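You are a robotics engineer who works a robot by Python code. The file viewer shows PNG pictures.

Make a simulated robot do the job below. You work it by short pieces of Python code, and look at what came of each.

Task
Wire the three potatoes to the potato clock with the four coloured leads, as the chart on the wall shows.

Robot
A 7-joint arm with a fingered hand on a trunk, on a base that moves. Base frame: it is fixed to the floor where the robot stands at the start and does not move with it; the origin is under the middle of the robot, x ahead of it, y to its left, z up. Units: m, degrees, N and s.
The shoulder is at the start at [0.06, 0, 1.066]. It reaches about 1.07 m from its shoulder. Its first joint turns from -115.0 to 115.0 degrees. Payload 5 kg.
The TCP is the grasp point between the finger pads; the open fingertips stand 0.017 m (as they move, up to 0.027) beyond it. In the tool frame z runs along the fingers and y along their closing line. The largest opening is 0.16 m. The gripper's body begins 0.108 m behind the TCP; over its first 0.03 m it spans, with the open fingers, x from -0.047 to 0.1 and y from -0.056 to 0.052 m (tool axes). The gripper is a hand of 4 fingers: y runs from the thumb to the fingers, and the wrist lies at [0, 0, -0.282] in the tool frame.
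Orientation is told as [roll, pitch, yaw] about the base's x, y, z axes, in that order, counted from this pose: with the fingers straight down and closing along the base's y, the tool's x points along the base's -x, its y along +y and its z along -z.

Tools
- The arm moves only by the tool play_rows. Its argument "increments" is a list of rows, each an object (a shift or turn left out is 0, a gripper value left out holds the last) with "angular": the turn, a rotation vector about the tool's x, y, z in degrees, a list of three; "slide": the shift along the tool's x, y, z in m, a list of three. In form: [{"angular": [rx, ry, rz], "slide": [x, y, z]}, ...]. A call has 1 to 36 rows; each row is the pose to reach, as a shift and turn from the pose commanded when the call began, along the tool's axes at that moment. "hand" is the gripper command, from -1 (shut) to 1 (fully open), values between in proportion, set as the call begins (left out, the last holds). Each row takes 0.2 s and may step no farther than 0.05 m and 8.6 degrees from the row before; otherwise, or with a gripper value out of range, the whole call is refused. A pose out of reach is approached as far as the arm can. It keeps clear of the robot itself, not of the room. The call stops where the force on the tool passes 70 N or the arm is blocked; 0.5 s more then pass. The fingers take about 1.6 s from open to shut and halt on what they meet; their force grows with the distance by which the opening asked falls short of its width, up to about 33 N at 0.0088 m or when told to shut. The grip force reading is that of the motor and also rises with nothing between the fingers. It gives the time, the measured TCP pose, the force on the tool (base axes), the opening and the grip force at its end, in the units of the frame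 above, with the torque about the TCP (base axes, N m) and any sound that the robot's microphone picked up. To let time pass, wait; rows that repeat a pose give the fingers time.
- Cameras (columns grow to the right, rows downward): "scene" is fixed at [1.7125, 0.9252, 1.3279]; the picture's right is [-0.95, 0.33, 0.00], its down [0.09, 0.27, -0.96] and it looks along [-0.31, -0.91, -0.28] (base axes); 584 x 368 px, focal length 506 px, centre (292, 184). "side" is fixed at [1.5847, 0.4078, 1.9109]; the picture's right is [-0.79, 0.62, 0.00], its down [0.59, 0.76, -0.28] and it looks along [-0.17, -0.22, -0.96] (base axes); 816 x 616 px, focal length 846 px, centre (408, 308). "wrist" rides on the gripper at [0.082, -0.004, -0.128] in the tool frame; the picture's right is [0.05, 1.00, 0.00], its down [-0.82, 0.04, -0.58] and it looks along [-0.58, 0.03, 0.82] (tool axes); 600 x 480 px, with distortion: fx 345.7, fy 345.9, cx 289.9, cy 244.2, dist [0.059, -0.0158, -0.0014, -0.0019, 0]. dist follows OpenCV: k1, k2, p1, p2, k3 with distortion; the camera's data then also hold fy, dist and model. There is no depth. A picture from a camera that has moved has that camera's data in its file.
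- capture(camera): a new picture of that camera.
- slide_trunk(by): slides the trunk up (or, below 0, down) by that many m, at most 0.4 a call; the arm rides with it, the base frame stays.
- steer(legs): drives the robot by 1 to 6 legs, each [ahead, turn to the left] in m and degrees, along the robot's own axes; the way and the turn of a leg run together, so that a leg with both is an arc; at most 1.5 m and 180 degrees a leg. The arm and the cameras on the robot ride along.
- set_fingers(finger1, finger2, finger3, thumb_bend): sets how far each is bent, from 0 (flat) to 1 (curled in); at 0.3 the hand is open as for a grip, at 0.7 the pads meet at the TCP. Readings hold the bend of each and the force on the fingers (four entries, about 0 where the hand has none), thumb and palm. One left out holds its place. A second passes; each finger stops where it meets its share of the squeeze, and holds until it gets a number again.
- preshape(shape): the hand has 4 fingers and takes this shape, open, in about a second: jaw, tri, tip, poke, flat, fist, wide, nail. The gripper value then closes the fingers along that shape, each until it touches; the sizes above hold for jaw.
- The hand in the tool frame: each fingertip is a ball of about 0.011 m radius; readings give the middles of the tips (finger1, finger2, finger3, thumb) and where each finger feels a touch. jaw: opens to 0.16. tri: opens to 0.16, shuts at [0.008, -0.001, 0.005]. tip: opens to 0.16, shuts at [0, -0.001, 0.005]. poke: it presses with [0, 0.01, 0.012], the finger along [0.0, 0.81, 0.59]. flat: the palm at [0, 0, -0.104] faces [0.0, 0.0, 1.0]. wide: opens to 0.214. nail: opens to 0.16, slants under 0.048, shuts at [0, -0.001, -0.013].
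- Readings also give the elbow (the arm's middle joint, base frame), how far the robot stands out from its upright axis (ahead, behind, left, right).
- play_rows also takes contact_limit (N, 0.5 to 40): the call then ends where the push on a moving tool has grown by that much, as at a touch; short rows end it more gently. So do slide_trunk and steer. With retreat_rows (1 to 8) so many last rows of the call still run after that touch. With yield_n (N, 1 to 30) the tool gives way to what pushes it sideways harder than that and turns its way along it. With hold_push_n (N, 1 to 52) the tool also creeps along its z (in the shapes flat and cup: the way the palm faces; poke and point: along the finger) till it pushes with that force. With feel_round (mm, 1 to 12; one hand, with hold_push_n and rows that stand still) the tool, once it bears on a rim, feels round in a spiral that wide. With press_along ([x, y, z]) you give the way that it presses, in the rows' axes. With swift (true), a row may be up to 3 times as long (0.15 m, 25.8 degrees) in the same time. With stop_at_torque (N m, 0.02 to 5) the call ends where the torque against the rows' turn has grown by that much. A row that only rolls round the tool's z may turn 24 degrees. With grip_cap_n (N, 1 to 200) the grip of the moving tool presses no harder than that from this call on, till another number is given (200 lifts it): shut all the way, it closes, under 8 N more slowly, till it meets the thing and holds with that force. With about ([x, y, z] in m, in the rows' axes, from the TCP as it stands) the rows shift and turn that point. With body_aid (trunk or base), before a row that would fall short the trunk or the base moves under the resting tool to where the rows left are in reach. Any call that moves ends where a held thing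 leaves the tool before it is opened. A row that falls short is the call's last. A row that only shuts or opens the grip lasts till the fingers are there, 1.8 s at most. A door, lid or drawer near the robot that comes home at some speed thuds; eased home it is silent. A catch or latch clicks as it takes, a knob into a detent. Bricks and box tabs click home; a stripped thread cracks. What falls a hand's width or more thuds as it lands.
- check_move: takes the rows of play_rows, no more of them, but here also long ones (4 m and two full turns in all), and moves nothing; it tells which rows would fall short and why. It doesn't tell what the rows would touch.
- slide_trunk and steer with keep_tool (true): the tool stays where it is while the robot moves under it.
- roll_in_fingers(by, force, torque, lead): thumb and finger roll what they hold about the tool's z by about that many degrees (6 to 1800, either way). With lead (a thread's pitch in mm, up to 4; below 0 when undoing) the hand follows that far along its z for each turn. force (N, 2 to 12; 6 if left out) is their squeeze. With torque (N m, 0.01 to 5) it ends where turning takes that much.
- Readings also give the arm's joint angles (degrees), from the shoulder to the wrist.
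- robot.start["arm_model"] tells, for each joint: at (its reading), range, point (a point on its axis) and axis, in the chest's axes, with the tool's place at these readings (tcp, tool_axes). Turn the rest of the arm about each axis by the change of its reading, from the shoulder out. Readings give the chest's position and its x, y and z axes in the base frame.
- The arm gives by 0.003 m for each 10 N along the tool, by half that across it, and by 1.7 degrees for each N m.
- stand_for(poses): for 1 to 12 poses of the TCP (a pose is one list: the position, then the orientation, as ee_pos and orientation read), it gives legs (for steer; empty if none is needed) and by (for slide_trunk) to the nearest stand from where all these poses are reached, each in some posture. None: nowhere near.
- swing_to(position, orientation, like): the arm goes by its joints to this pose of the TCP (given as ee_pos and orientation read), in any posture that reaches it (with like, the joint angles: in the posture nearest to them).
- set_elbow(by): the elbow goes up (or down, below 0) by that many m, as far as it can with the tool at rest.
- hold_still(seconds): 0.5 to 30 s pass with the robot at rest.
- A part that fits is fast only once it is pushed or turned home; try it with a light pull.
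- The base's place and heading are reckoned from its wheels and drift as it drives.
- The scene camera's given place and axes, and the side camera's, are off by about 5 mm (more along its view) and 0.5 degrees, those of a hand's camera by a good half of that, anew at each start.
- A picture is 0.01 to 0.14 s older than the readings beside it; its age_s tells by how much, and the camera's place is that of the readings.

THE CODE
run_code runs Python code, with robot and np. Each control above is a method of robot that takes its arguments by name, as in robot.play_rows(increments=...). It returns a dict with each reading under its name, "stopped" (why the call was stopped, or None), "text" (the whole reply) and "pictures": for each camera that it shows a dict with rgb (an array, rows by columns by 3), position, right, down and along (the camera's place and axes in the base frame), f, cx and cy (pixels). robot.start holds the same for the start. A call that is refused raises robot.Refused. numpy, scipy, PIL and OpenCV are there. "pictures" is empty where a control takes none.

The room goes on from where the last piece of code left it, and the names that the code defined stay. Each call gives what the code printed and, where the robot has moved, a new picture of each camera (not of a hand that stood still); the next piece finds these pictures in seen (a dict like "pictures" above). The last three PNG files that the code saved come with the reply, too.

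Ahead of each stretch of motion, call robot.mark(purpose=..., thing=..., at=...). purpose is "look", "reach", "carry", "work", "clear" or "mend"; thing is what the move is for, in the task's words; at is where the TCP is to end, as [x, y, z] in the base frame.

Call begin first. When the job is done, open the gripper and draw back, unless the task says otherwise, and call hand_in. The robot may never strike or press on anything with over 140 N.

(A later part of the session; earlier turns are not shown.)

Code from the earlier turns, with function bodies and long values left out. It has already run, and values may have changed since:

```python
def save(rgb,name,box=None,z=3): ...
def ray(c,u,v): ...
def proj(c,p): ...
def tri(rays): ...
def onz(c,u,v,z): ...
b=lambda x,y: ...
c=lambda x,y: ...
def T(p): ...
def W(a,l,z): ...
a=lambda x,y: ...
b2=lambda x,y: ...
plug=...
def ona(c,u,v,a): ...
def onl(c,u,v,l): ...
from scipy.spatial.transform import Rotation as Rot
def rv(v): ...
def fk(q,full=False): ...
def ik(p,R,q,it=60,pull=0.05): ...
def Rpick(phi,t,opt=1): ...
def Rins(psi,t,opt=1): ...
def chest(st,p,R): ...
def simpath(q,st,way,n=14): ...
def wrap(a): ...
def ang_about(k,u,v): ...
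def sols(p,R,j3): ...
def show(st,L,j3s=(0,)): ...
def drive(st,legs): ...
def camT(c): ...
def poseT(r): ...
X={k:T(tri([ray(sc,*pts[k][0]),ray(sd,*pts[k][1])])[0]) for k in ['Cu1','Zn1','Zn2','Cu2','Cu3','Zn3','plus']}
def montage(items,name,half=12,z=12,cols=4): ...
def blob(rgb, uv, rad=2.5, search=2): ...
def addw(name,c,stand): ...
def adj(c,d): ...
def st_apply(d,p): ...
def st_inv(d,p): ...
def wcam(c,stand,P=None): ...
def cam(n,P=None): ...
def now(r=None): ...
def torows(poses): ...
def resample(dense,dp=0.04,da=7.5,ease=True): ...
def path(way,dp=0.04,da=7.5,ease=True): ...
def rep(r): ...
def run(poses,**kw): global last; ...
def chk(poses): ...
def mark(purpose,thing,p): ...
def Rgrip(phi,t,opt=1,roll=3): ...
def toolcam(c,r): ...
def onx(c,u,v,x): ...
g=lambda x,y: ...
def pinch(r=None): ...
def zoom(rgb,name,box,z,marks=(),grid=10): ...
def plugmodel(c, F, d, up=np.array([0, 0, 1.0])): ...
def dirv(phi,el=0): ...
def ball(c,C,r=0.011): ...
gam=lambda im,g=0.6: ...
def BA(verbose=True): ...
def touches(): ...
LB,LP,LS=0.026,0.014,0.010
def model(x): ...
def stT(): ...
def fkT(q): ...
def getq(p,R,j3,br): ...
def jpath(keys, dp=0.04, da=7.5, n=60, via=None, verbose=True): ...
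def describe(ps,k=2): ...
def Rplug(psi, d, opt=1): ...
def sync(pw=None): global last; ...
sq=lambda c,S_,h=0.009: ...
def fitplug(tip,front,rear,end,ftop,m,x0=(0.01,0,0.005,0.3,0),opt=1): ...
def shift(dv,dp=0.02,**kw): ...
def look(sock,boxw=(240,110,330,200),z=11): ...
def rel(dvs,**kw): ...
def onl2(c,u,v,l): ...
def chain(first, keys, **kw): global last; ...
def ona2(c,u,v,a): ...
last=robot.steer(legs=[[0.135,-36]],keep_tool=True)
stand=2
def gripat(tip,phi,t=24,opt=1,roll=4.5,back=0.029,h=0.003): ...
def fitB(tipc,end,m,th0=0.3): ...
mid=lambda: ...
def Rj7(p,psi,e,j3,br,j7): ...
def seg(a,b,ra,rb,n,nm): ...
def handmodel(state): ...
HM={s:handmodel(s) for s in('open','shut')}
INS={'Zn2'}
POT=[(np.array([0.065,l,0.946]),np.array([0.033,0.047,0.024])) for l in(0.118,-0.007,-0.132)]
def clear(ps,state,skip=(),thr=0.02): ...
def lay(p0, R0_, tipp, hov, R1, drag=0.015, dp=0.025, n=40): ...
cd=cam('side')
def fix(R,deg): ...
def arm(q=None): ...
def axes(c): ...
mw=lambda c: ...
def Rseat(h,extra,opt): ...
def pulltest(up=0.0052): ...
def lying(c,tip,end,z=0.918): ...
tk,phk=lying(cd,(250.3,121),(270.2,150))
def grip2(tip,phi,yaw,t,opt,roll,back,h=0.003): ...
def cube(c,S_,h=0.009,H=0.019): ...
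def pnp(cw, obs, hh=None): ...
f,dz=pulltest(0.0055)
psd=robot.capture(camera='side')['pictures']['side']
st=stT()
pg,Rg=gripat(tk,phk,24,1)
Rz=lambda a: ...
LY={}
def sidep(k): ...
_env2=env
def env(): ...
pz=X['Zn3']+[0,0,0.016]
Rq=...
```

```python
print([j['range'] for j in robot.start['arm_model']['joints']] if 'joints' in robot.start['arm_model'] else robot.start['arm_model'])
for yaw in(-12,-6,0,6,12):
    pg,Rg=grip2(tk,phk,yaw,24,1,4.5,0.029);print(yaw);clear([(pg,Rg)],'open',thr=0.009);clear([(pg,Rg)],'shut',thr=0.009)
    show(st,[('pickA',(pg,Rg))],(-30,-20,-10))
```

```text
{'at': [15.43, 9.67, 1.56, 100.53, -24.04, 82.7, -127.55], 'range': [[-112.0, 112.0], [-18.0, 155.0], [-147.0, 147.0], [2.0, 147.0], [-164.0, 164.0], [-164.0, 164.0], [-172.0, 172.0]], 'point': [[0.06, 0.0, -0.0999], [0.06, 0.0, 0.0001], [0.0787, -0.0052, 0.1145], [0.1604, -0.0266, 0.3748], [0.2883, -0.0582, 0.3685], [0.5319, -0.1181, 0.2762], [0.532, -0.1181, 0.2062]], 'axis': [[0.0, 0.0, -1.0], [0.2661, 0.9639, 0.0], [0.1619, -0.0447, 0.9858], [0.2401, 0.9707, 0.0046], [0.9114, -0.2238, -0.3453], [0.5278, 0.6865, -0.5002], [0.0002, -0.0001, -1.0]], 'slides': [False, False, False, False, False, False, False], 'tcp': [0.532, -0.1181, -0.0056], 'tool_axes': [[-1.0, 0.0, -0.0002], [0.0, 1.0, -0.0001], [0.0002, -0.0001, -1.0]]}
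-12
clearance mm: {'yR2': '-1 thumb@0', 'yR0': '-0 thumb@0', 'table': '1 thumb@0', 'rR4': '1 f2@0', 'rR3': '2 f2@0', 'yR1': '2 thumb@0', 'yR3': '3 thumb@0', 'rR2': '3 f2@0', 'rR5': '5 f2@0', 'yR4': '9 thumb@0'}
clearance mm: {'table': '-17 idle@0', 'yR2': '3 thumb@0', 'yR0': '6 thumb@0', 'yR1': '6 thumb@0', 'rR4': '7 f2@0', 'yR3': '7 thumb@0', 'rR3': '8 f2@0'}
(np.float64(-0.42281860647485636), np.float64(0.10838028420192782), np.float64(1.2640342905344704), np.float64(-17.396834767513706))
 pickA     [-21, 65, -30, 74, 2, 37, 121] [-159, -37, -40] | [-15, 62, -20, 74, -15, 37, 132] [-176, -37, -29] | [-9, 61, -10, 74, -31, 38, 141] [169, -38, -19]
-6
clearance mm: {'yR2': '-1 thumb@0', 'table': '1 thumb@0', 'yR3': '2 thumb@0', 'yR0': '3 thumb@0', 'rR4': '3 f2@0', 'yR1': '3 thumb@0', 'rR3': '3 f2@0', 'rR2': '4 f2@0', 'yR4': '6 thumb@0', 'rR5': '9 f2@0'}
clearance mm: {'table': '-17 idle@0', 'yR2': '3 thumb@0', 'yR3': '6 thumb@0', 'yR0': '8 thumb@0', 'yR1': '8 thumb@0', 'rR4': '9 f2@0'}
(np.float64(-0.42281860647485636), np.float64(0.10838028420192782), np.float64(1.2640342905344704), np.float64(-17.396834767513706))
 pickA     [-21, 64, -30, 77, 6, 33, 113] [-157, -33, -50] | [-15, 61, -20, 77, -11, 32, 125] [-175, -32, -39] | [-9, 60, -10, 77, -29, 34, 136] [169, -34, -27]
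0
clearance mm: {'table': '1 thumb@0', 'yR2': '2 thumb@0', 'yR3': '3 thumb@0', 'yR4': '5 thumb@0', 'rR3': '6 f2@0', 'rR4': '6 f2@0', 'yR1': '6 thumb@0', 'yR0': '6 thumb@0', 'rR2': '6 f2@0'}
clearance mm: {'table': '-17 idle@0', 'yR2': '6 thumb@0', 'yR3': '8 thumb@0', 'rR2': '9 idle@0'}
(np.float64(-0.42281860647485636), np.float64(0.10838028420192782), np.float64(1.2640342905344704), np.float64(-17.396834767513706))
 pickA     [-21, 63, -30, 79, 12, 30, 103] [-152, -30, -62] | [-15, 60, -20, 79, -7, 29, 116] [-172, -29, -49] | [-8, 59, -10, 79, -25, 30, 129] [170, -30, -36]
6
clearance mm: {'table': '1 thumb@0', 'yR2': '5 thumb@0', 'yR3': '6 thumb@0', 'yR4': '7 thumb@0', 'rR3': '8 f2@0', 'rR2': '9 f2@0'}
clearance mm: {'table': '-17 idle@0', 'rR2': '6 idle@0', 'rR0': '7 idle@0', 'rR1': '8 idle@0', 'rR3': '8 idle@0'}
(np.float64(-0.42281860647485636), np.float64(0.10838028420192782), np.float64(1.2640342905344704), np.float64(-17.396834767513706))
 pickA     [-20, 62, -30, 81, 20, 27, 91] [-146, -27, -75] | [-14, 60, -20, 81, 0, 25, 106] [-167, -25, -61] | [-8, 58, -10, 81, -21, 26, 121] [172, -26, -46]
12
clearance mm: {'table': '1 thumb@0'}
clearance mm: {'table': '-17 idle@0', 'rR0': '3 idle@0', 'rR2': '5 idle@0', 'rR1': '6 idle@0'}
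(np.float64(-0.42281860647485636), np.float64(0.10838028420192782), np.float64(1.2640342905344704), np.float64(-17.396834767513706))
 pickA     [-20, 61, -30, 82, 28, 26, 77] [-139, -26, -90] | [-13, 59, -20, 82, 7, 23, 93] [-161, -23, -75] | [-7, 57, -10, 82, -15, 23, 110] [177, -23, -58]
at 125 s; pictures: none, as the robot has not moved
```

```python
dA=np.array([.96,0,.28]);dB=np.array([-.96,0,.28])
def seat(s,h,opt): return (X[s]+[0,0,0.015],Rplug(h,dA if opt>0 else dB,opt))
L=[('rR B',gripat(*LY['rR'],24,-1)),('rR A',gripat(*LY['rR'],24,1)),('rL B',gripat(*LY['rL'],24,-1)),('Cu1 B-25',seat('Cu1',-25,-1)),('Cu1 A25',seat('Cu1',25,1)),('Cu1 A-70',seat('Cu1',-70,1)),('plus A-85',seat('plus',-85,1)),('plus B-85',seat('plus',-85,-1)),('Zn1 A20',seat('Zn1',20,1)),('Zn1 B-25',seat('Zn1',-25,-1)),('Cu2 A22',seat('Cu2',22,1))]
show(st,L,(-20,0,20))
for n,(p_,R_) in L:
    print(n,end=' ');clear([(p_,R_)],'open',skip=(n.split()[0],'table'),thr=0.012);print('      ',end=' ');clear([(p_,R_)],'shut',skip=(n.split()[0],'table'),thr=0.012)
```

```text
(np.float64(-0.42281860647485636), np.float64(0.10838028420192782), np.float64(1.2640342905344704), np.float64(-17.396834767513706))
 rR B      [-15, 61, -20, 78, -21, 42, -8] [-179, -42, -166] | [-2, 59, 0, 78, -49, 47, 6] [156, -47, -149] | [11, 61, 20, 78, -73, 57, 14] [137, -57, -136]
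 rR A      [-14, 65, -20, 68, -24, 58, 162] [-173, -58, 13] | [-2, 64, 0, 68, -48, 63, 173] [166, -62, 26] | [9, 65, 20, 68, -71, 71, 179] [148, -71, 38]
 rL B      [-24, 65, -20, 68, 29, 73, 135] [-110, -73, -4] | [-13, 63, 0, 68, 12, 66, 146] [-133, -66, 2] | [-1, 65, 20, 68, -9, 62, 160] [-156, -62, 13]
 Cu1 B-25  [-83, 53, -20, 146, -134, 75, -88] [88, -75, 134] | [-59, 50, 0, 146, -146, 97, -104] [93, -97, 135] | [-36, 53, 20, 146, -163, 119, -124] [98, -119, 137]
 Cu1 A25    |  | 
 Cu1 A-70  [-78, 55, -20, 115, -75, 78, 48] [149, -78, -88] | [-60, 52, 0, 115, -93, 94, 50] [143, -94, -74] | [-42, 55, 20, 115, -112, 113, 46] [142, -113, -60]
 plus A-85 [-59, 61, -20, 96, -76, 86, 33] [155, -86, -96] | [-43, 59, 0, 96, -96, 101, 35] [147, -101, -83] | [-28, 61, 20, 96, -117, 119, 30] [144, -119, -69]
 plus B-85 [-59, 61, -20, 96, -76, 86, -147] [155, -86, 84] | [-43, 59, 0, 96, -96, 101, -145] [147, -101, 97] | [-28, 61, 20, 96, -117, 119, -150] [144, -119, 111]
 Zn1 A20    |  | 
 Zn1 B-25   |  | 
 Cu2 A22   [12, 52, -20, 141, 78, 114, 49] [-27, -114, -56] | [34, 49, 0, 141, 82, 92, 52] [-43, -92, -73] | [56, 52, 20, 141, 85, 71, 55] [-55, -71, -86]
rR B clearance mm: {'rR3': '6 thumb@0', 'rR4': '6 thumb@0', 'rR2': '8 thumb@0', 'rR5': '9 thumb@0', 'board': '12 thumb@0'}
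       clearance mm: {'rR4': '-4 f2@0', 'rR3': '-4 f2@0', 'rR2': '-1 f2@0', 'rR5': '0 f2@0'}
rR A clearance mm: {'board': '-11 idle@0', 'rR4': '6 thumb@0', 'rR3': '6 f2@0', 'rR2': '8 f2@0', 'rR5': '9 thumb@0'}
       clearance mm: {'board': '-17 idle@0', 'rR3': '-5 f2@0', 'rR4': '-4 f2@0', 'rR2': '-1 f2@0', 'rR5': '0 f2@0'}
rL B clearance mm: {'board': '-11 idle@0', 'rL3': '5 thumb@0', 'rL4': '6 thumb@0', 'rL2': '8 thumb@0', 'rL5': '9 thumb@0'}
       clearance mm: {'rL4': '-4 f2@0', 'rL3': '-4 f2@0', 'rL2': '-1 f2@0', 'rL5': '0 f2@0'}
Cu1 B-25 clearance mm: {}
       clearance mm: {}
Cu1 A25 clearance mm: {'Zn1': '6 thumb@0'}
       clearance mm: {'Zn1': '6 thumb@0'}
Cu1 A-70 clearance mm: {}
       clearance mm: {}
plus A-85 clearance mm: {}
       clearance mm: {}
plus B-85 clearance mm: {'Zn1': '-15 idle@0', 'Cu1': '-1 idle@0'}
       clearance mm: {'Zn1': '-7 idle@0', 'Zn2plug': '8 idle@0', 'Cu1': '10 idle@0'}
Zn1 A20 clearance mm: {'Zn2plug': '-7 thumb@0', 'Zn2': '10 thumb@0'}
       clearance mm: {'Zn2plug': '-5 thumb@0', 'Zn2': '12 thumb@0'}
Zn1 B-25 clearance mm: {'Cu1': '6 thumb@0'}
       clearance mm: {'Cu1': '6 thumb@0'}
Cu2 A22 clearance mm: {'Cu3plug': '-10 thumb@0', 'Cu3': '10 thumb@0'}
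       clearance mm: {'Cu3plug': '-7 thumb@0', 'Cu3': '12 thumb@0'}
at 125 s; pictures: none, as the robot has not moved
```

```python
def clr(ps,state,skip=(),B=None):
    C,rr,nm=HM[state];B=B or env();best=(9,'','')
    for i,(p,R) in enumerate(ps):
        Wd=C@R.T+p;D={}
        for k,(lo,hi) in B.items():
            if k in skip or k[:-4] in skip:continue
            if k.endswith('plug'):
                S_=X[k[:-4]];v=Wd-S_;rad=np.linalg.norm(v[:,:2],axis=1)
                d1=np.hypot(np.maximum(rad-0.006,0),np.maximum(np.maximum(v[:,2]-0.026,-v[:,2]),0));d2=np.hypot(np.maximum(rad-0.0035,0),np.maximum(np.maximum(v[:,2]-0.036,-v[:,2]),0))
                D[k]=np.minimum(d1,d2)-rr;continue
            q=np.maximum(np.array(lo)-Wd,Wd-np.array(hi));D[k]=np.linalg.norm(np.maximum(q,0),axis=1)+np.minimum(q.max(1),0)-rr
        for j,(c_,s_) in enumerate(POT):
            v=(Wd-c_)/s_;k0=np.linalg.norm(v,axis=1);D['potato%d'%(j+1)]=k0*(k0-1)/np.linalg.norm(v/s_,axis=1)-rr
        for k,d in D.items():
            j=d.argmin()
            if d[j]<best[0]:best=(d[j],k,nm[j])
    return best
def scan(s,ins,hs=range(-100,101,5),ths=(15,)):
    global INS
    keep=INS;INS=set(ins);B=env();INS=keep
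    for opt in(1,-1):
        for th in ths:
            d=np.array([opt*np.cos(np.radians(th)),0,np.sin(np.radians(th))]);o=[]
            for h in hs:
                P_=(X[s]+[0,0,0.015],Rplug(h,d,opt));a_=clr([P_],'shut',(s,),B);b_=clr([P_],'open',(s,),B)
                if min(a_[0],b_[0])>-0.002:o.append('%d:%.0f/%.0f'%(h,a_[0]*1000,b_[0]*1000))
            print(s,'A' if opt>0 else 'B',th,' '.join(o))
base={'Zn2','minus','Cu3','Zn3'}
scan('Cu2',base,ths=(12,20,30));scan('Zn1',base,ths=(15,));print('Zn1 after Cu1');scan('Zn1',base|{'Cu1'});print('Cu1 first');scan('Cu1',base);print('Cu1 after Zn1');scan('Cu1',base|{'Zn1'});scan('plus',base);print('plus last');scan('plus',base|{'Cu1','Zn1'})
```

```text
Cu2 A 12 5:5/2 10:8/4 15:3/-0 65:-1/-1
Cu2 A 20 5:5/1 10:8/4 15:2/-1 60:-2/2 65:2/4
Cu2 A 30 5:4/-0 10:7/3 15:3/-1 50:-1/2 55:2/4 60:5/8 65:10/11 70:9/9 75:3/3 80:-2/-2
Cu2 B 12 -70:4/4 -65:12/12 -60:9/10 -55:5/8 -50:1/6
Cu2 B 20 -80:5/-1 -75:10/4 -70:14/10 -65:12/13 -60:10/10 -55:5/8 -50:1/6
Cu2 B 30 -85:3/-2 -80:6/2 -75:11/6 -70:15/11 -65:13/14 -60:11/11 -55:7/9 -50:3/7 -45:-1/4
Zn1 A 15 -90:2/21 -85:10/23 -80:18/21 -75:20/20 -70:18/18 -65:15/17 -60:13/15 -55:11/14 -50:9/12 -45:8/10 -40:7/9 -35:7/7 -30:7/7 -25:7/7 -20:7/7 -15:7/7 -10:7/7 -5:7/7 0:8/8 5:10/9 10:9/4 15:3/-0 60:-2/1 65:1/3 70:3/3
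Zn1 B 15 -100:21/21 -95:22/23 -90:21/24 -85:19/21 -80:18/19 -75:17/17 -70:16/16 -65:15/14 -60:13/12 -55:11/11 -50:9/10 -45:7/10 -40:6/8 -35:6/6 -30:6/6 -25:6/6 -20:6/6 -15:6/6 -10:0/6
Zn1 after Cu1
Zn1 A 15 -90:2/21 -85:10/23 -80:18/21 -75:19/20 -70:15/18 -65:11/16 -60:7/13 -55:2/9 -50:-2/4 5:5/2 10:8/4 15:3/-0 60:-2/1 65:1/3 70:3/3
Zn1 B 15 -100:19/21 -95:21/23 -90:21/24 -85:19/21 -80:17/19 -75:16/17 -70:14/15 -65:12/13 -60:9/10 -55:5/8 -50:1/6
Cu1 first
Cu1 A 15 -100:33/33 -95:33/33 -90:33/33 -85:33/33 -80:33/33 -75:33/33 -70:33/33 -65:33/33 -60:33/33 -55:33/32 -50:31/30 -45:29/28 -40:27/25 -35:24/23 -30:21/21 -25:18/19 -20:15/16 -15:13/14 -10:11/11 -5:9/9 0:7/7 5:6/6 10:6/6 15:6/6 20:6/6 25:6/6 30:6/6 35:6/6 40:6/8 45:7/10 50:9/10 55:11/10 60:6/5 65:2/2
Cu1 B 15 -100:41/42 -95:41/43 -90:41/43 -85:41/42 -80:41/41 -75:40/39 -70:39/37 -65:37/36 -60:36/34 -55:34/32 -50:32/30 -45:29/28 -40:26/26 -35:24/24 -30:21/21 -25:18/19 -20:16/16 -15:14/13 -10:12/11 -5:10/6 0:8/0 35:7/-1 40:5/1
Cu1 after Zn1
Cu1 A 15 -100:33/33 -95:33/33 -90:33/33 -85:33/33 -80:33/33 -75:33/33 -70:33/33 -65:33/33 -60:33/33 -55:33/32 -50:31/30 -45:29/28 -40:27/25 -35:24/23 -30:21/21 -25:18/17 -20:14/13 -15:10/9 -10:6/5 -5:3/1 50:1/6 55:5/8 60:6/5 65:2/2
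Cu1 B 15 -100:41/42 -95:41/43 -90:41/43 -85:41/42 -80:41/41 -75:40/39 -70:39/37 -65:37/36 -60:36/34 -55:34/32 -50:32/30 -45:29/28 -40:26/26 -35:24/24 -30:21/21 -25:18/17 -20:15/14 -15:12/10 -10:9/6 -5:5/2
plus A 15 -100:18/17 -95:19/19 -90:20/17 -85:17/14 -80:15/14 -75:14/13 -70:14/13 -65:12/12 -60:6/6
plus B 15 
plus last
plus A 15 -100:18/15 -95:18/14 -90:11/6 -85:5/-1
plus B 15
at 125 s; pictures: none, as the robot has not moved
```

```python
pg,Rg=grip2(tk,phk,7,24,1,4.5,0.029);p,R=now();hd=dirv(27)
hv=pg+[0,0,0.017]
p1=p-0.035*hd+[0,0,0.012];p2=p-0.04*hd+[0,0,0.07]
ps=chain([(p1,R),(p2,R)],[(hv+[-0.005,0,0.07],Rg,-28,-1),(hv,Rg,-28,-1)],via=[(0,0.35,(0.11,-0.15,1.14)),(0,0.7,(0.25,-0.172,1.10))])
chk(ps);clear(ps,'open',thr=0.03);describe(ps,2)
```

```text
miss 0.000 qmin [ -19.   23.  -28.   81. -155.  -97.  -74.] qmax [ 43.  60.  -6. 132. -63. -28. -53.] end [ -19.   60.  -28.   81. -151.  -28.  -74.]
26 every row is in reach
fingertips at the last pose, as now bent (base frame): [[1.283, -0.154, 0.959], [1.373, -0.12, 0.944], [1.28, -0.1, 0.933], [1.419, -0.117, 0.943]]
clearance mm: {'Zn3': '8 thumb@0', 'Cu3plug': '14 f2@0', 'yR2': '14 thumb@25', 'yR3': '16 thumb@25', 'table': '18 thumb@25', 'Cu3': '18 f2@0', 'yR4': '19 thumb@25', 'yR1': '20 thumb@25', 'rR3': '20 f2@25', 'yR0': '20 thumb@25', 'rR2': '20 f2@25', 'rR4': '21 f2@25', 'yR5': '27 thumb@25', 'rR1': '27 f2@25', 'rR5': '28 f2@25', 'rR0': '29 f2@25'}
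[ 0.054 -0.113  1.017] z [ 0.87  0.44 -0.23] x [-0.2  -0.12 -0.97] low idle 0.976 cam 0.945
[ 0.03  -0.125  1.072] z [ 0.87  0.44 -0.23] x [-0.2  -0.12 -0.97] low idle 1.030 cam 1.000
[ 0.038 -0.129  1.098] z [ 0.79  0.52 -0.33] x [-0.2  -0.3  -0.93] low idle 1.044 cam 1.041
[ 0.048 -0.133  1.112] z [ 0.69  0.56 -0.47] x [-0.16 -0.51 -0.85] low idle 1.047 cam 1.078
[ 0.062 -0.137  1.124] z [ 0.58  0.55 -0.6 ] x [-0.1  -0.69 -0.72] low idle 1.054 cam 1.117
[ 0.079 -0.142  1.133] z [ 0.48  0.49 -0.73] x [-0.   -0.83 -0.56] low idle 1.063 cam 1.156
[ 0.1   -0.148  1.139] z [ 0.38  0.39 -0.84] x [ 0.11 -0.92 -0.38] low idle 1.073 cam 1.191
[ 0.128 -0.154  1.139] z [ 0.31  0.26 -0.91] x [ 0.25 -0.95 -0.19] low idle 1.082 cam 1.218
[ 0.17  -0.161  1.13 ] z [ 0.27  0.11 -0.96] x [ 0.39 -0.92  0.  ] low idle 1.088 cam 1.234
[ 0.221 -0.168  1.113] z [ 0.25 -0.05 -0.97] x [ 0.53 -0.83  0.18] low idle 1.077 cam 1.236
[ 0.275 -0.175  1.079] z [ 0.26 -0.21 -0.94] x [ 0.65 -0.68  0.33] low idle 1.054 cam 1.214
[ 0.316 -0.179  1.013] z [ 0.27 -0.3  -0.91] x [ 0.73 -0.55  0.4 ] low idle 0.998 cam 1.152
[ 0.323 -0.179  0.946] z [ 0.27 -0.31 -0.91] x [ 0.74 -0.54  0.41] low idle 0.932 cam 1.085
at 125 s; pictures: scene, wrist, side
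```

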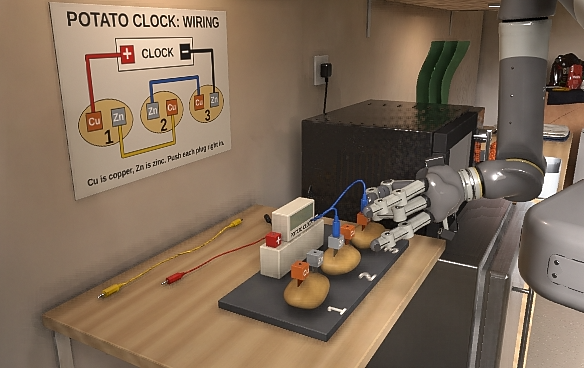

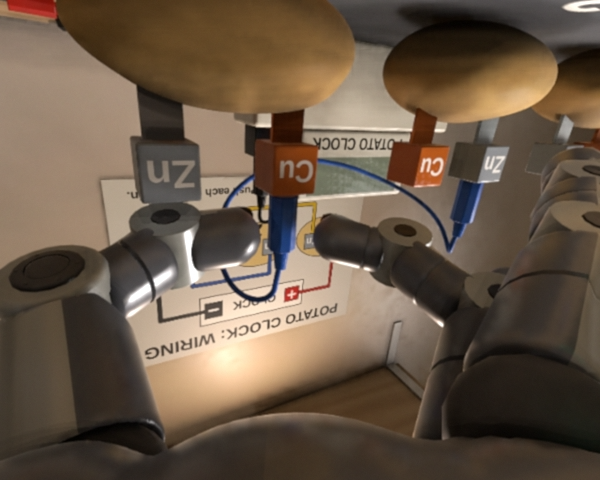

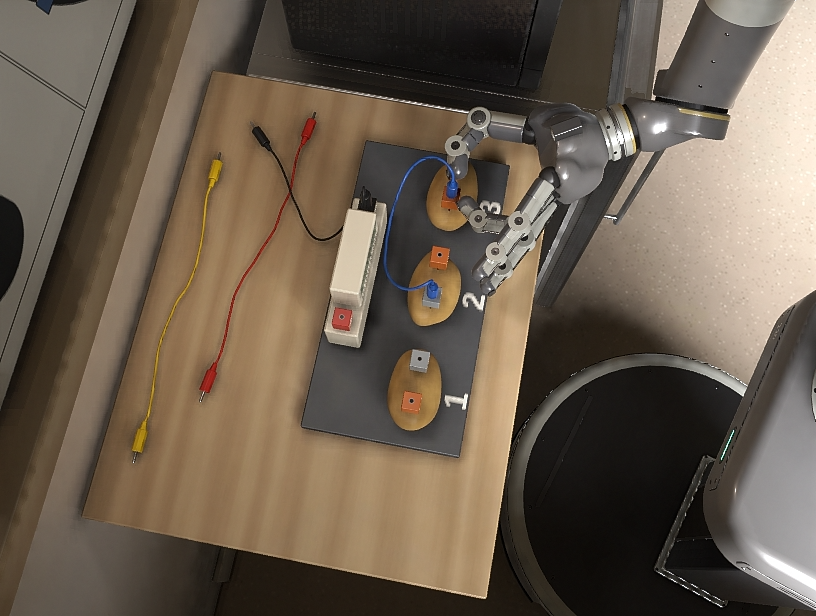

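```python
mark('reach','black lead, free plug',pg)
run(ps,hand=-0.7)
pw=sync();cw=wcam(camT(pw),stand);p,R=now();print(p-pg,np.degrees(Rot.from_matrix(R.T@Rg).as_rotvec()))
zoom(gam(pw['rgb'],0.7),'a.png',(220,120,360,300),6,plugmodel(cw,tk-LP*dirv(phk),dirv(phk)),5)
```

```text
stop None | p [ 0.3261 -0.1797  0.9319] | F [ 0.696   0.1886 -0.3   ] | w 0.0233 g 0.1 | ff [0.0, 0.0, 0.0, 0.1, 0.0, 0.0] | q [-22.2, 61.5, -33.4, 81.1, -140.1, -29.2, -80.3]
   tips [[0.0301, 0.1243, -0.0154], [-0.0005, 0.0216, -0.0114], [-0.0296, 0.1247, -0.0147], [0.0, -0.0246, -0.0136]] {"joints allow a turn about the tool's z of": [260.0, -100.0], 'stops so far': '2, the hardest at 73 N'}
[0.0005 0.0017 0.016 ] [ 0.0422  0.0346 -0.0973]
at 131 s; pictures: scene, wrist, side, a.png
```

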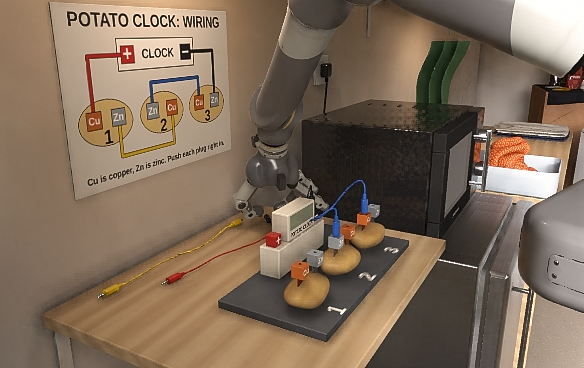

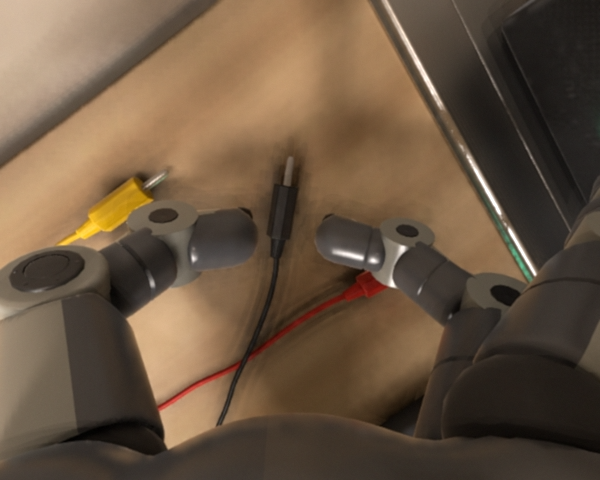

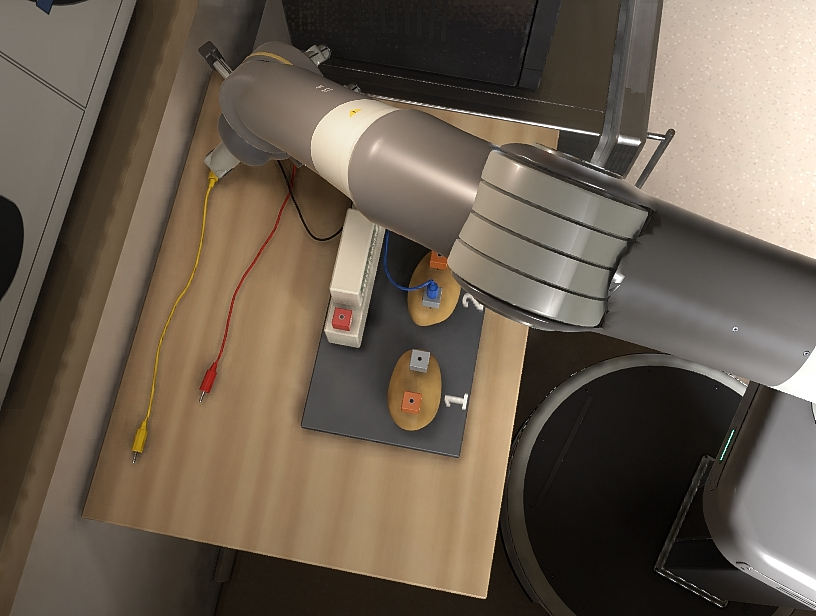

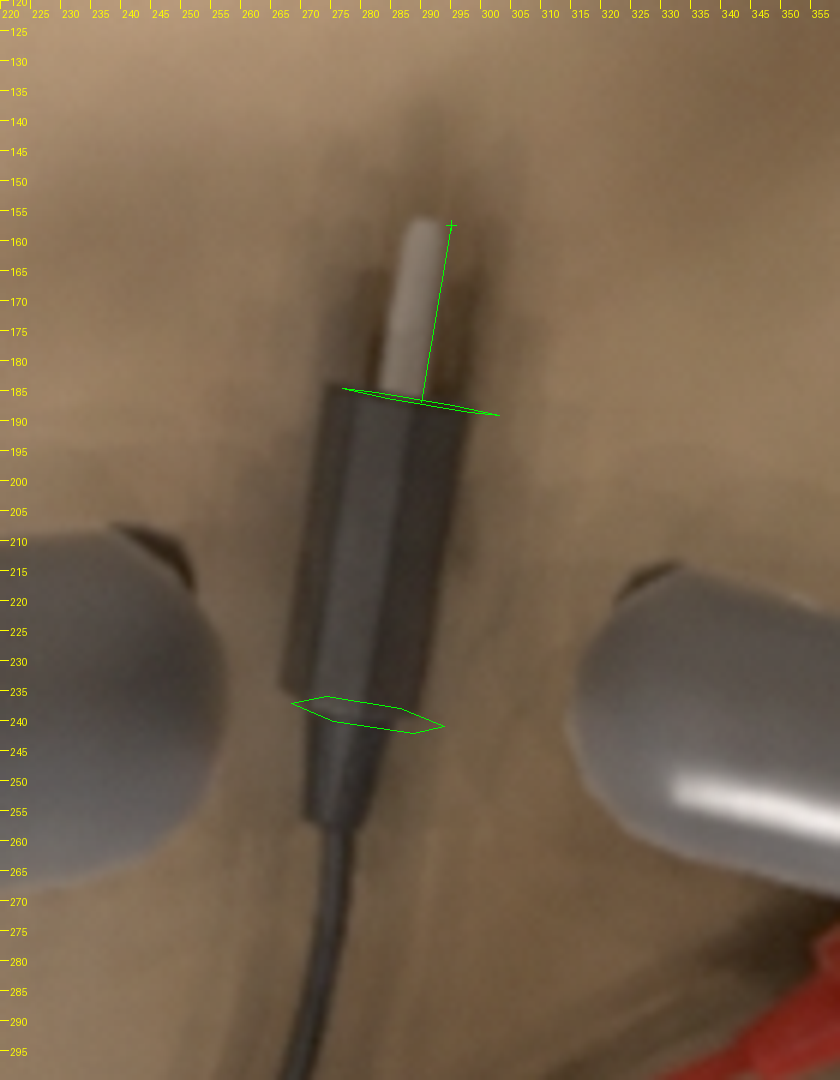

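```python
tk2,phk2=lying(cw,(291.2,156),(275.3,258));print(tk2,phk2)
pg,_=grip2(tk2,phk2,7,24,1,4.5,0.029);p,R=now();d=pg-p;print(d)
r=rel([d*np.array([0.7,0.7,0.3]),d*np.array([1,1,0.6]),d*np.array([1,1,0.85]),d],contact_limit=2)
pw=sync();print(now()[0]-pg)
zoom(gam(pw['rgb'],0.7),'a.png',(220,120,360,300),6,grid=5)
```

```text
tip [ 0.3469 -0.1969  0.918 ] len 0.0504 phi -44.7
[ 0.3467 -0.1968  0.918 ] -44.74250691687521
[ 0.0008 -0.0006 -0.016 ]
stop None | p [ 0.3238 -0.1796  0.9154] | F [-0.0285  0.4233  0.3   ] | w 0.0233 g 0.0 | ff [0.1, 0.0, 0.1, 0.0, 0.0, 0.0] | q [-21.7, 63.0, -32.7, 80.6, -139.8, -27.9, -81.0]
   tips [[0.0301, 0.1243, -0.0154], [-0.0005, 0.0216, -0.0114], [-0.0296, 0.1247, -0.0147], [0.0, -0.0246, -0.0136]] {"joints allow a turn about the tool's z of": [270.0, -100.0], 'stops so far': '2, the hardest at 73 N'}
[-0.0004 -0.0002 -0.0005]
at 132 s; pictures: scene, wrist, side, a.png
```

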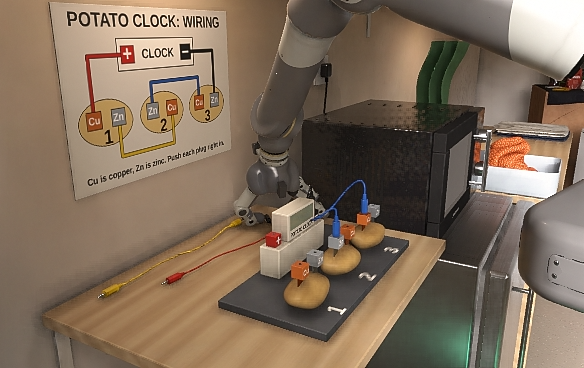

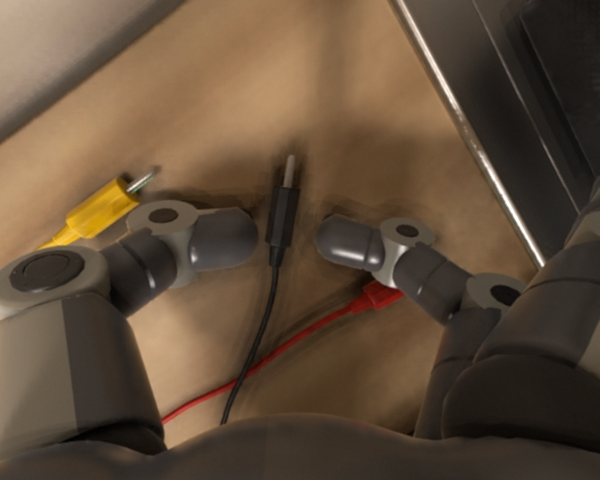

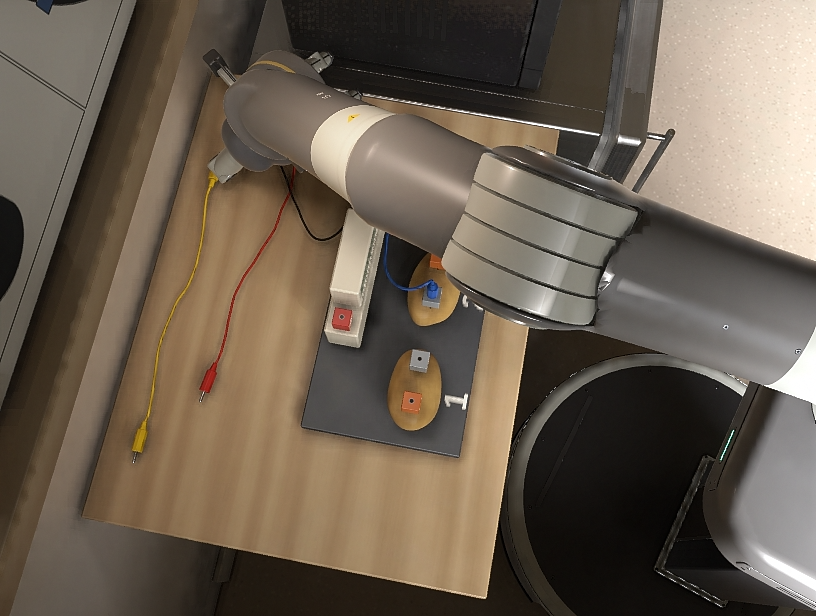

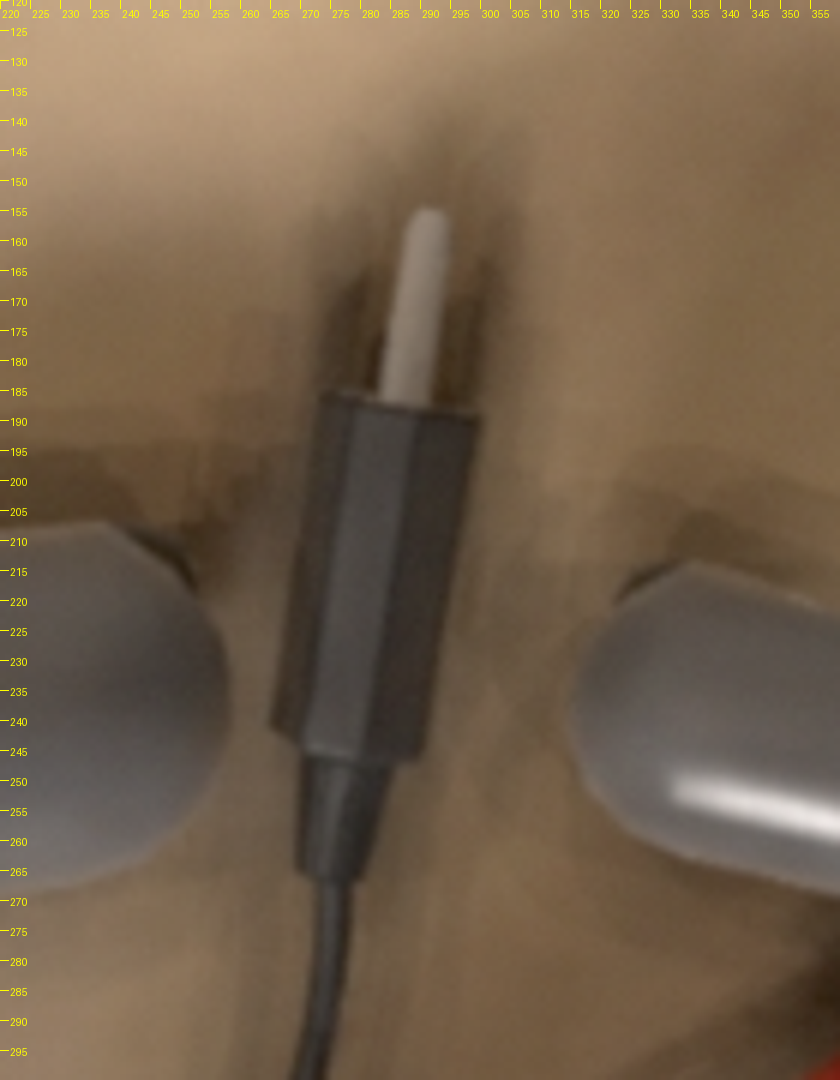

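```python
r=rel([(0,0,0.0004)],hand=-1,grip_cap_n=10);pw=sync()
zoom(gam(pw['rgb'],0.6),'a.png',(240,130,330,290),6,grid=5)
ff=r['finger forces']
if ff[1]>2.5 and ff[4]>2.5 and r['gripper_width']>0.002:
    mark('carry','black lead, free plug to Zn of potato 3',X['Zn3']+[0,0,0.016])
    r=rel([(0,0,z) for z in(0.0007,0.0015,0.003,0.006,0.012,0.019,0.025)]);pw=sync()
    zoom(gam(pw['rgb'],0.6),'b.png',(240,130,330,290),6,grid=5)
```

```text
stop None | p [ 0.3249 -0.1791  0.9162] | F [-0.1506  0.1316  0.7   ] | w 0.0057 g 10.1 | ff [0.1, 6.2, 0.0, 0.0, 6.3, 0.0] | q [-21.8, 63.0, -32.8, 80.6, -139.7, -27.9, -80.9]
   tips [[0.0297, 0.1208, -0.0108], [0.0003, 0.0112, -0.0125], [-0.03, 0.12, -0.0107], [-0.0001, -0.0169, -0.0139]] {'touch': [None, [0.0005, 0.0045, -0.0031], None, [0.0012, -0.0099, -0.0034]], "joints allow a turn about the tool's z of": [270.0, -100.0], 'stops so far': '2, the hardest at 73 N'}
stop None | p [ 0.3243 -0.1798  0.9412] | F [-0.715   0.0936  0.4   ] | w 0.0041 g 5.1 | ff [0.0, 3.8, 0.0, 0.1, 3.7, 0.0] | q [-22.5, 60.6, -34.0, 81.5, -139.9, -30.0, -80.3]
   tips [[0.0301, 0.1003, 0.0021], [0.0003, 0.0112, -0.0125], [-0.0302, 0.1002, 0.0022], [-0.0001, -0.0164, -0.0127]] {'touch': [None, [0.0005, 0.0035, -0.0026], None, [-0.0001, -0.0078, -0.003]], "joints allow a turn about the tool's z of": [260.0, -100.0], 'stops so far': '2, the hardest at 73 N'}
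at 135 s; pictures: scene, wrist, side, a.png, b.png
```

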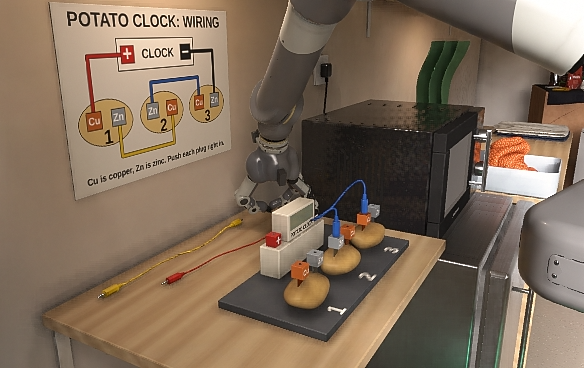

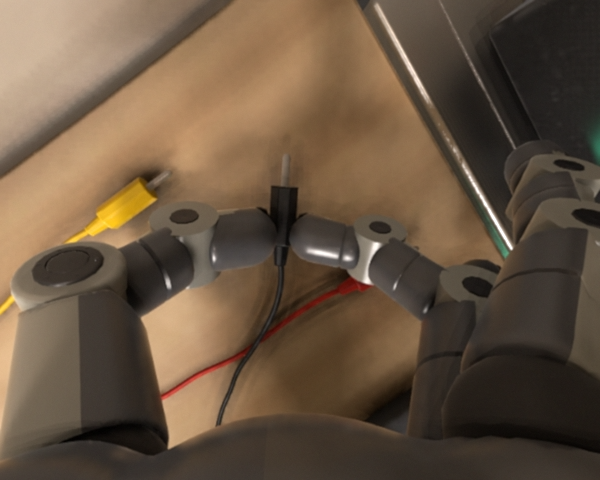

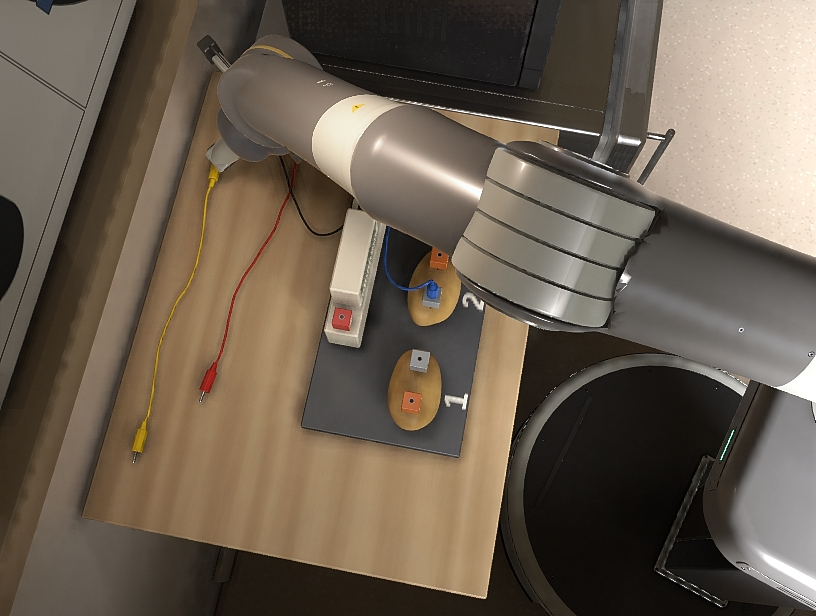

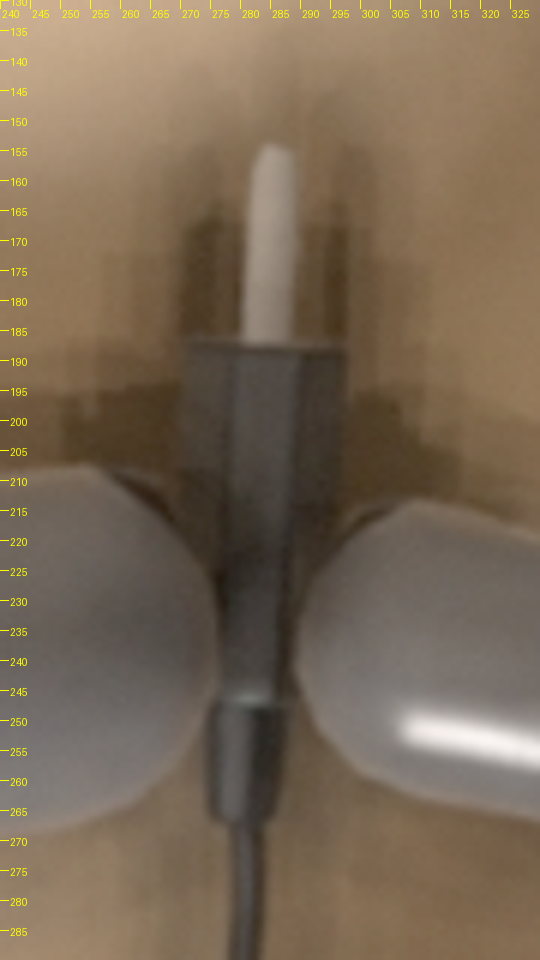

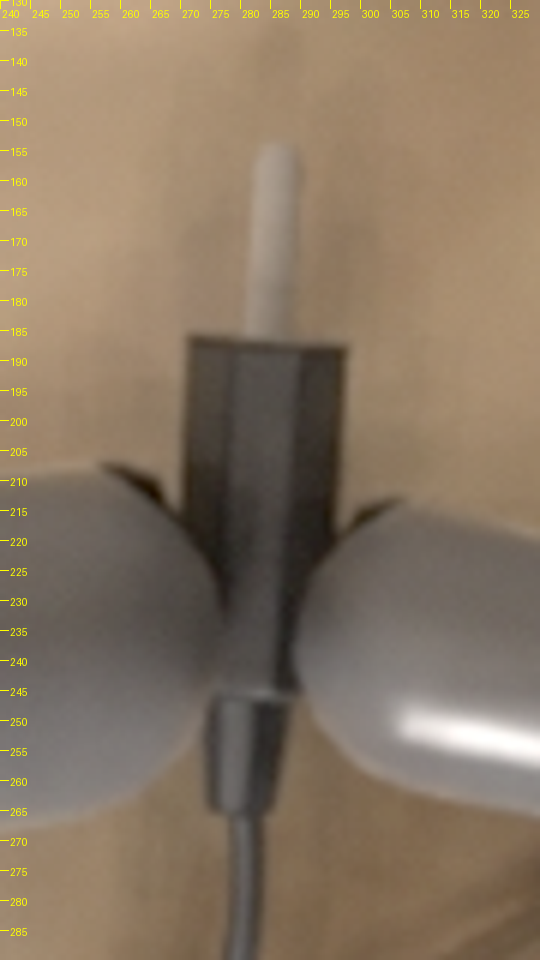

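```python
Fh,dh=fitplug((286.5,153.5),(284.7,186),245.5,(279.5,265.3),187,mid(),x0=(0.015,0,0.003,0.35,0))
Rs_=Rplug(25,dh,1);hov=X['Zn3']+[-0.001,-0.003,0.030]-Rs_@(Fh+LP*dh);print(hov)
p,R=now()
ps=chain([(p+[-0.003,0,0.05],R)],[(hov,Rs_,-8,-1)],via=[(0,0.25,(0.28,-0.178,1.08)),(0,0.55,(0.18,-0.172,1.135)),(0,0.82,(0.09,-0.162,1.115))])
chk(ps);clear(ps,'shut',thr=0.035);describe(ps,2)
print([round(float(np.linalg.norm(p_-R_@np.array([0.025,0,0])-X['minus']-[0,0,0.036])),2) for p_,R_ in ps])
```

```text
F [ 0.0159 -0.0024  0.0046] d [0.9104 0.0156 0.4134] theta 24.4 [ 0.3 -0.3 -0.6  0.5  0.2 -0.4 -0.   0.1  0.9  0.2 -0.1 -0.5]
[ 0.0645 -0.1556  1.0606]
miss 0.000 qmin [ -23.   26.  -34.   83. -144.  -83.  -77.] qmax [ 36.  55.  -8. 128. -66. -33. -51.] end [ 36.  38.  -8. 128. -66. -83. -51.]
22 every row is in reach
fingertips at the last pose, as now bent (base frame): [[1.271, 0.181, 1.032], [1.235, 0.1, 1.066], [1.294, 0.172, 1.086], [1.223, 0.075, 1.067]]
clearance mm: {'rR0': '22 idle@0', 'table': '22 idle@0', 'rR2': '24 idle@0', 'rR1': '25 idle@0', 'Cu3plug': '25 idle@15', 'rR3': '29 idle@0', 'rR4': '35 idle@0'}
[ 0.324 -0.179  0.955] z [ 0.28 -0.31 -0.91] x [ 0.73 -0.54  0.41] low idle 0.940 cam 1.094
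[ 0.317 -0.179  1.008] z [ 0.29 -0.26 -0.92] x [ 0.68 -0.62  0.39] low idle 0.986 cam 1.147
[ 0.301 -0.178  1.048] z [ 0.33 -0.14 -0.93] x [ 0.54 -0.78  0.31] low idle 1.008 cam 1.180
[ 0.279 -0.178  1.081] z [ 0.38 -0.01 -0.93] x [ 0.4  -0.9   0.17] low idle 1.028 cam 1.198
[ 0.247 -0.177  1.108] z [ 0.44  0.11 -0.89] x [ 0.25 -0.97 -0.  ] low idle 1.048 cam 1.205
[ 0.209 -0.174  1.129] z [ 0.5   0.22 -0.84] x [ 0.1  -0.98 -0.19] low idle 1.056 cam 1.200
[ 0.17  -0.171  1.135] z [ 0.56  0.3  -0.77] x [-0.03 -0.92 -0.39] low idle 1.056 cam 1.179
[ 0.132 -0.168  1.129] z [ 0.63  0.36 -0.69] x [-0.16 -0.81 -0.57] low idle 1.052 cam 1.147
[ 0.099 -0.163  1.119] z [ 0.7   0.39 -0.6 ] x [-0.26 -0.64 -0.72] low idle 1.048 cam 1.112
[ 0.077 -0.159  1.1  ] z [ 0.77  0.39 -0.5 ] x [-0.33 -0.43 -0.84] low idle 1.041 cam 1.070
[ 0.066 -0.156  1.068] z [ 0.82  0.38 -0.43] x [-0.36 -0.23 -0.9 ] low idle 1.025 cam 1.024
[0.19, 0.18, 0.17, 0.16, 0.15, 0.15, 0.14, 0.14, 0.13, 0.13, 0.13, 0.13, 0.13, 0.13, 0.13, 0.13, 0.13, 0.14, 0.13, 0.13, 0.12, 0.12]
at 135 s; pictures: scene, wrist, side
```

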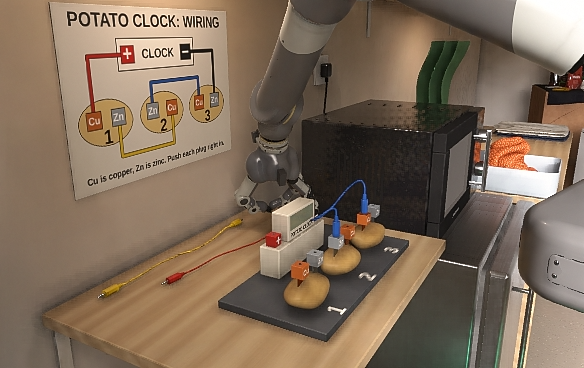

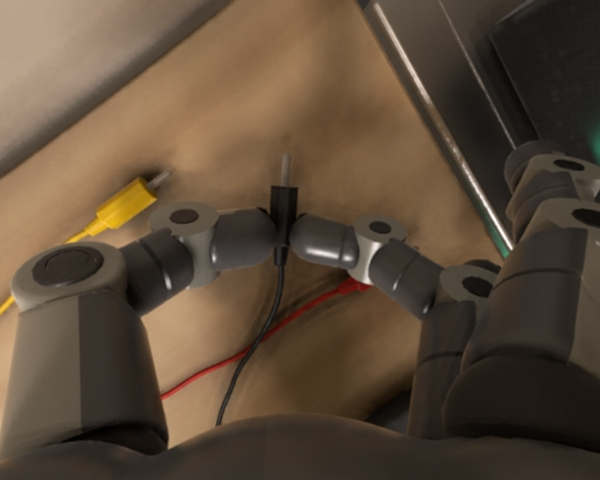

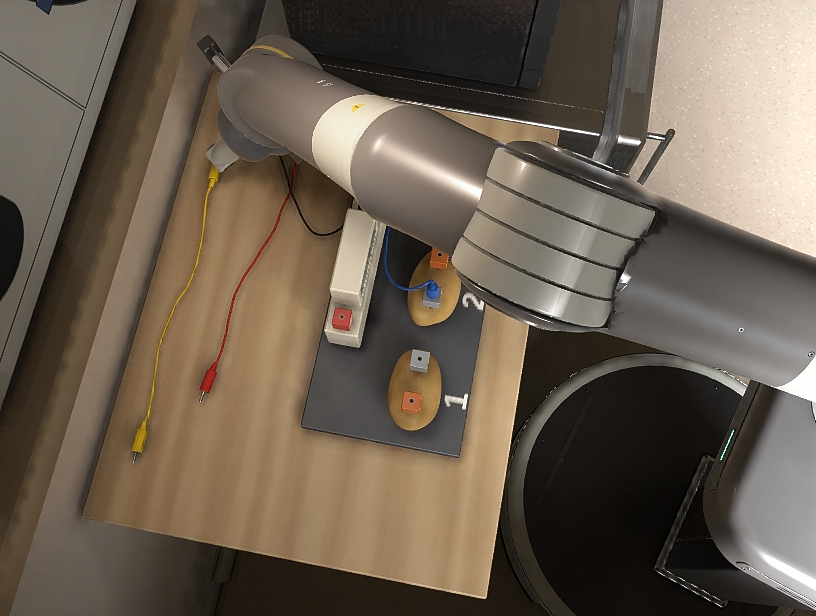

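```python
ps=chain([(p+[-0.003,0,0.05],R)],[(hov,Rs_,-8,-1)],via=[(0,0.25,(0.28,-0.178,1.095)),(0,0.55,(0.175,-0.175,1.165)),(0,0.82,(0.08,-0.165,1.13))])
r=robot.check_move(increments=torows(ps));print(r['text'][:100]);clear(ps,'shut',thr=0.03)
assert 'every row' in r['text']
run(ps,hand=-1,grip_cap_n=200)
pw,psn=look('Zn3',(225,10,345,200),6);zoom(gam(pw['rgb'],0.5),'c.png',(240,130,330,290),6,grid=5);print(last.get('touch'))
```

```text
miss 0.000 qmin [ -23.   22.  -34.   83. -144.  -83.  -77.] qmax [ 36.  55.  -8. 128. -66. -33. -51.] end [ 36.  38.  -8. 128. -66. -83. -51.]
every row is in reach
fingertips at the last pose, as now bent (base frame): [[1.271, 0.181, 1.032],
clearance mm: {'rR0': '22 idle@0', 'table': '22 idle@0', 'rR2': '24 idle@0', 'rR1': '25 idle@0', 'Cu3plug': '28 f2@21', 'rR3': '29 idle@0'}
stop None | p [ 0.0646 -0.156   1.0621] | F [-0.1601  0.2727  0.2   ] | w 0.0001 g 15.2 | ff [0.0, 15.3, 0.0, 0.0, 15.6, 0.1] | q [31.2, 38.4, -13.1, 127.6, -63.4, -86.5, -49.6]
   tips [[0.0296, 0.0914, 0.0057], [0.0001, 0.011, -0.0108], [-0.0296, 0.0899, 0.006], [-0.0001, -0.0164, -0.0127]] {'touch': [None, [0.0014, 0.0042, -0.0017], None, [0.0021, -0.0087, -0.0003]], "joints allow a turn about the tool's z of": [220.0, -180.0], 'stops so far': '2, the hardest at 73 N'}
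tip-socket [ 0.0007 -0.0037  0.0307] axis [ 0.0034  0.0019 -1.    ] hole px [300.1164  76.3354] [373.5169 205.598 ]
[None, [0.0014, 0.0042, -0.0017], None, [0.0021, -0.0087, -0.0003]]
at 140 s; pictures: scene, wrist, side, a.png, b.png, c.png
```

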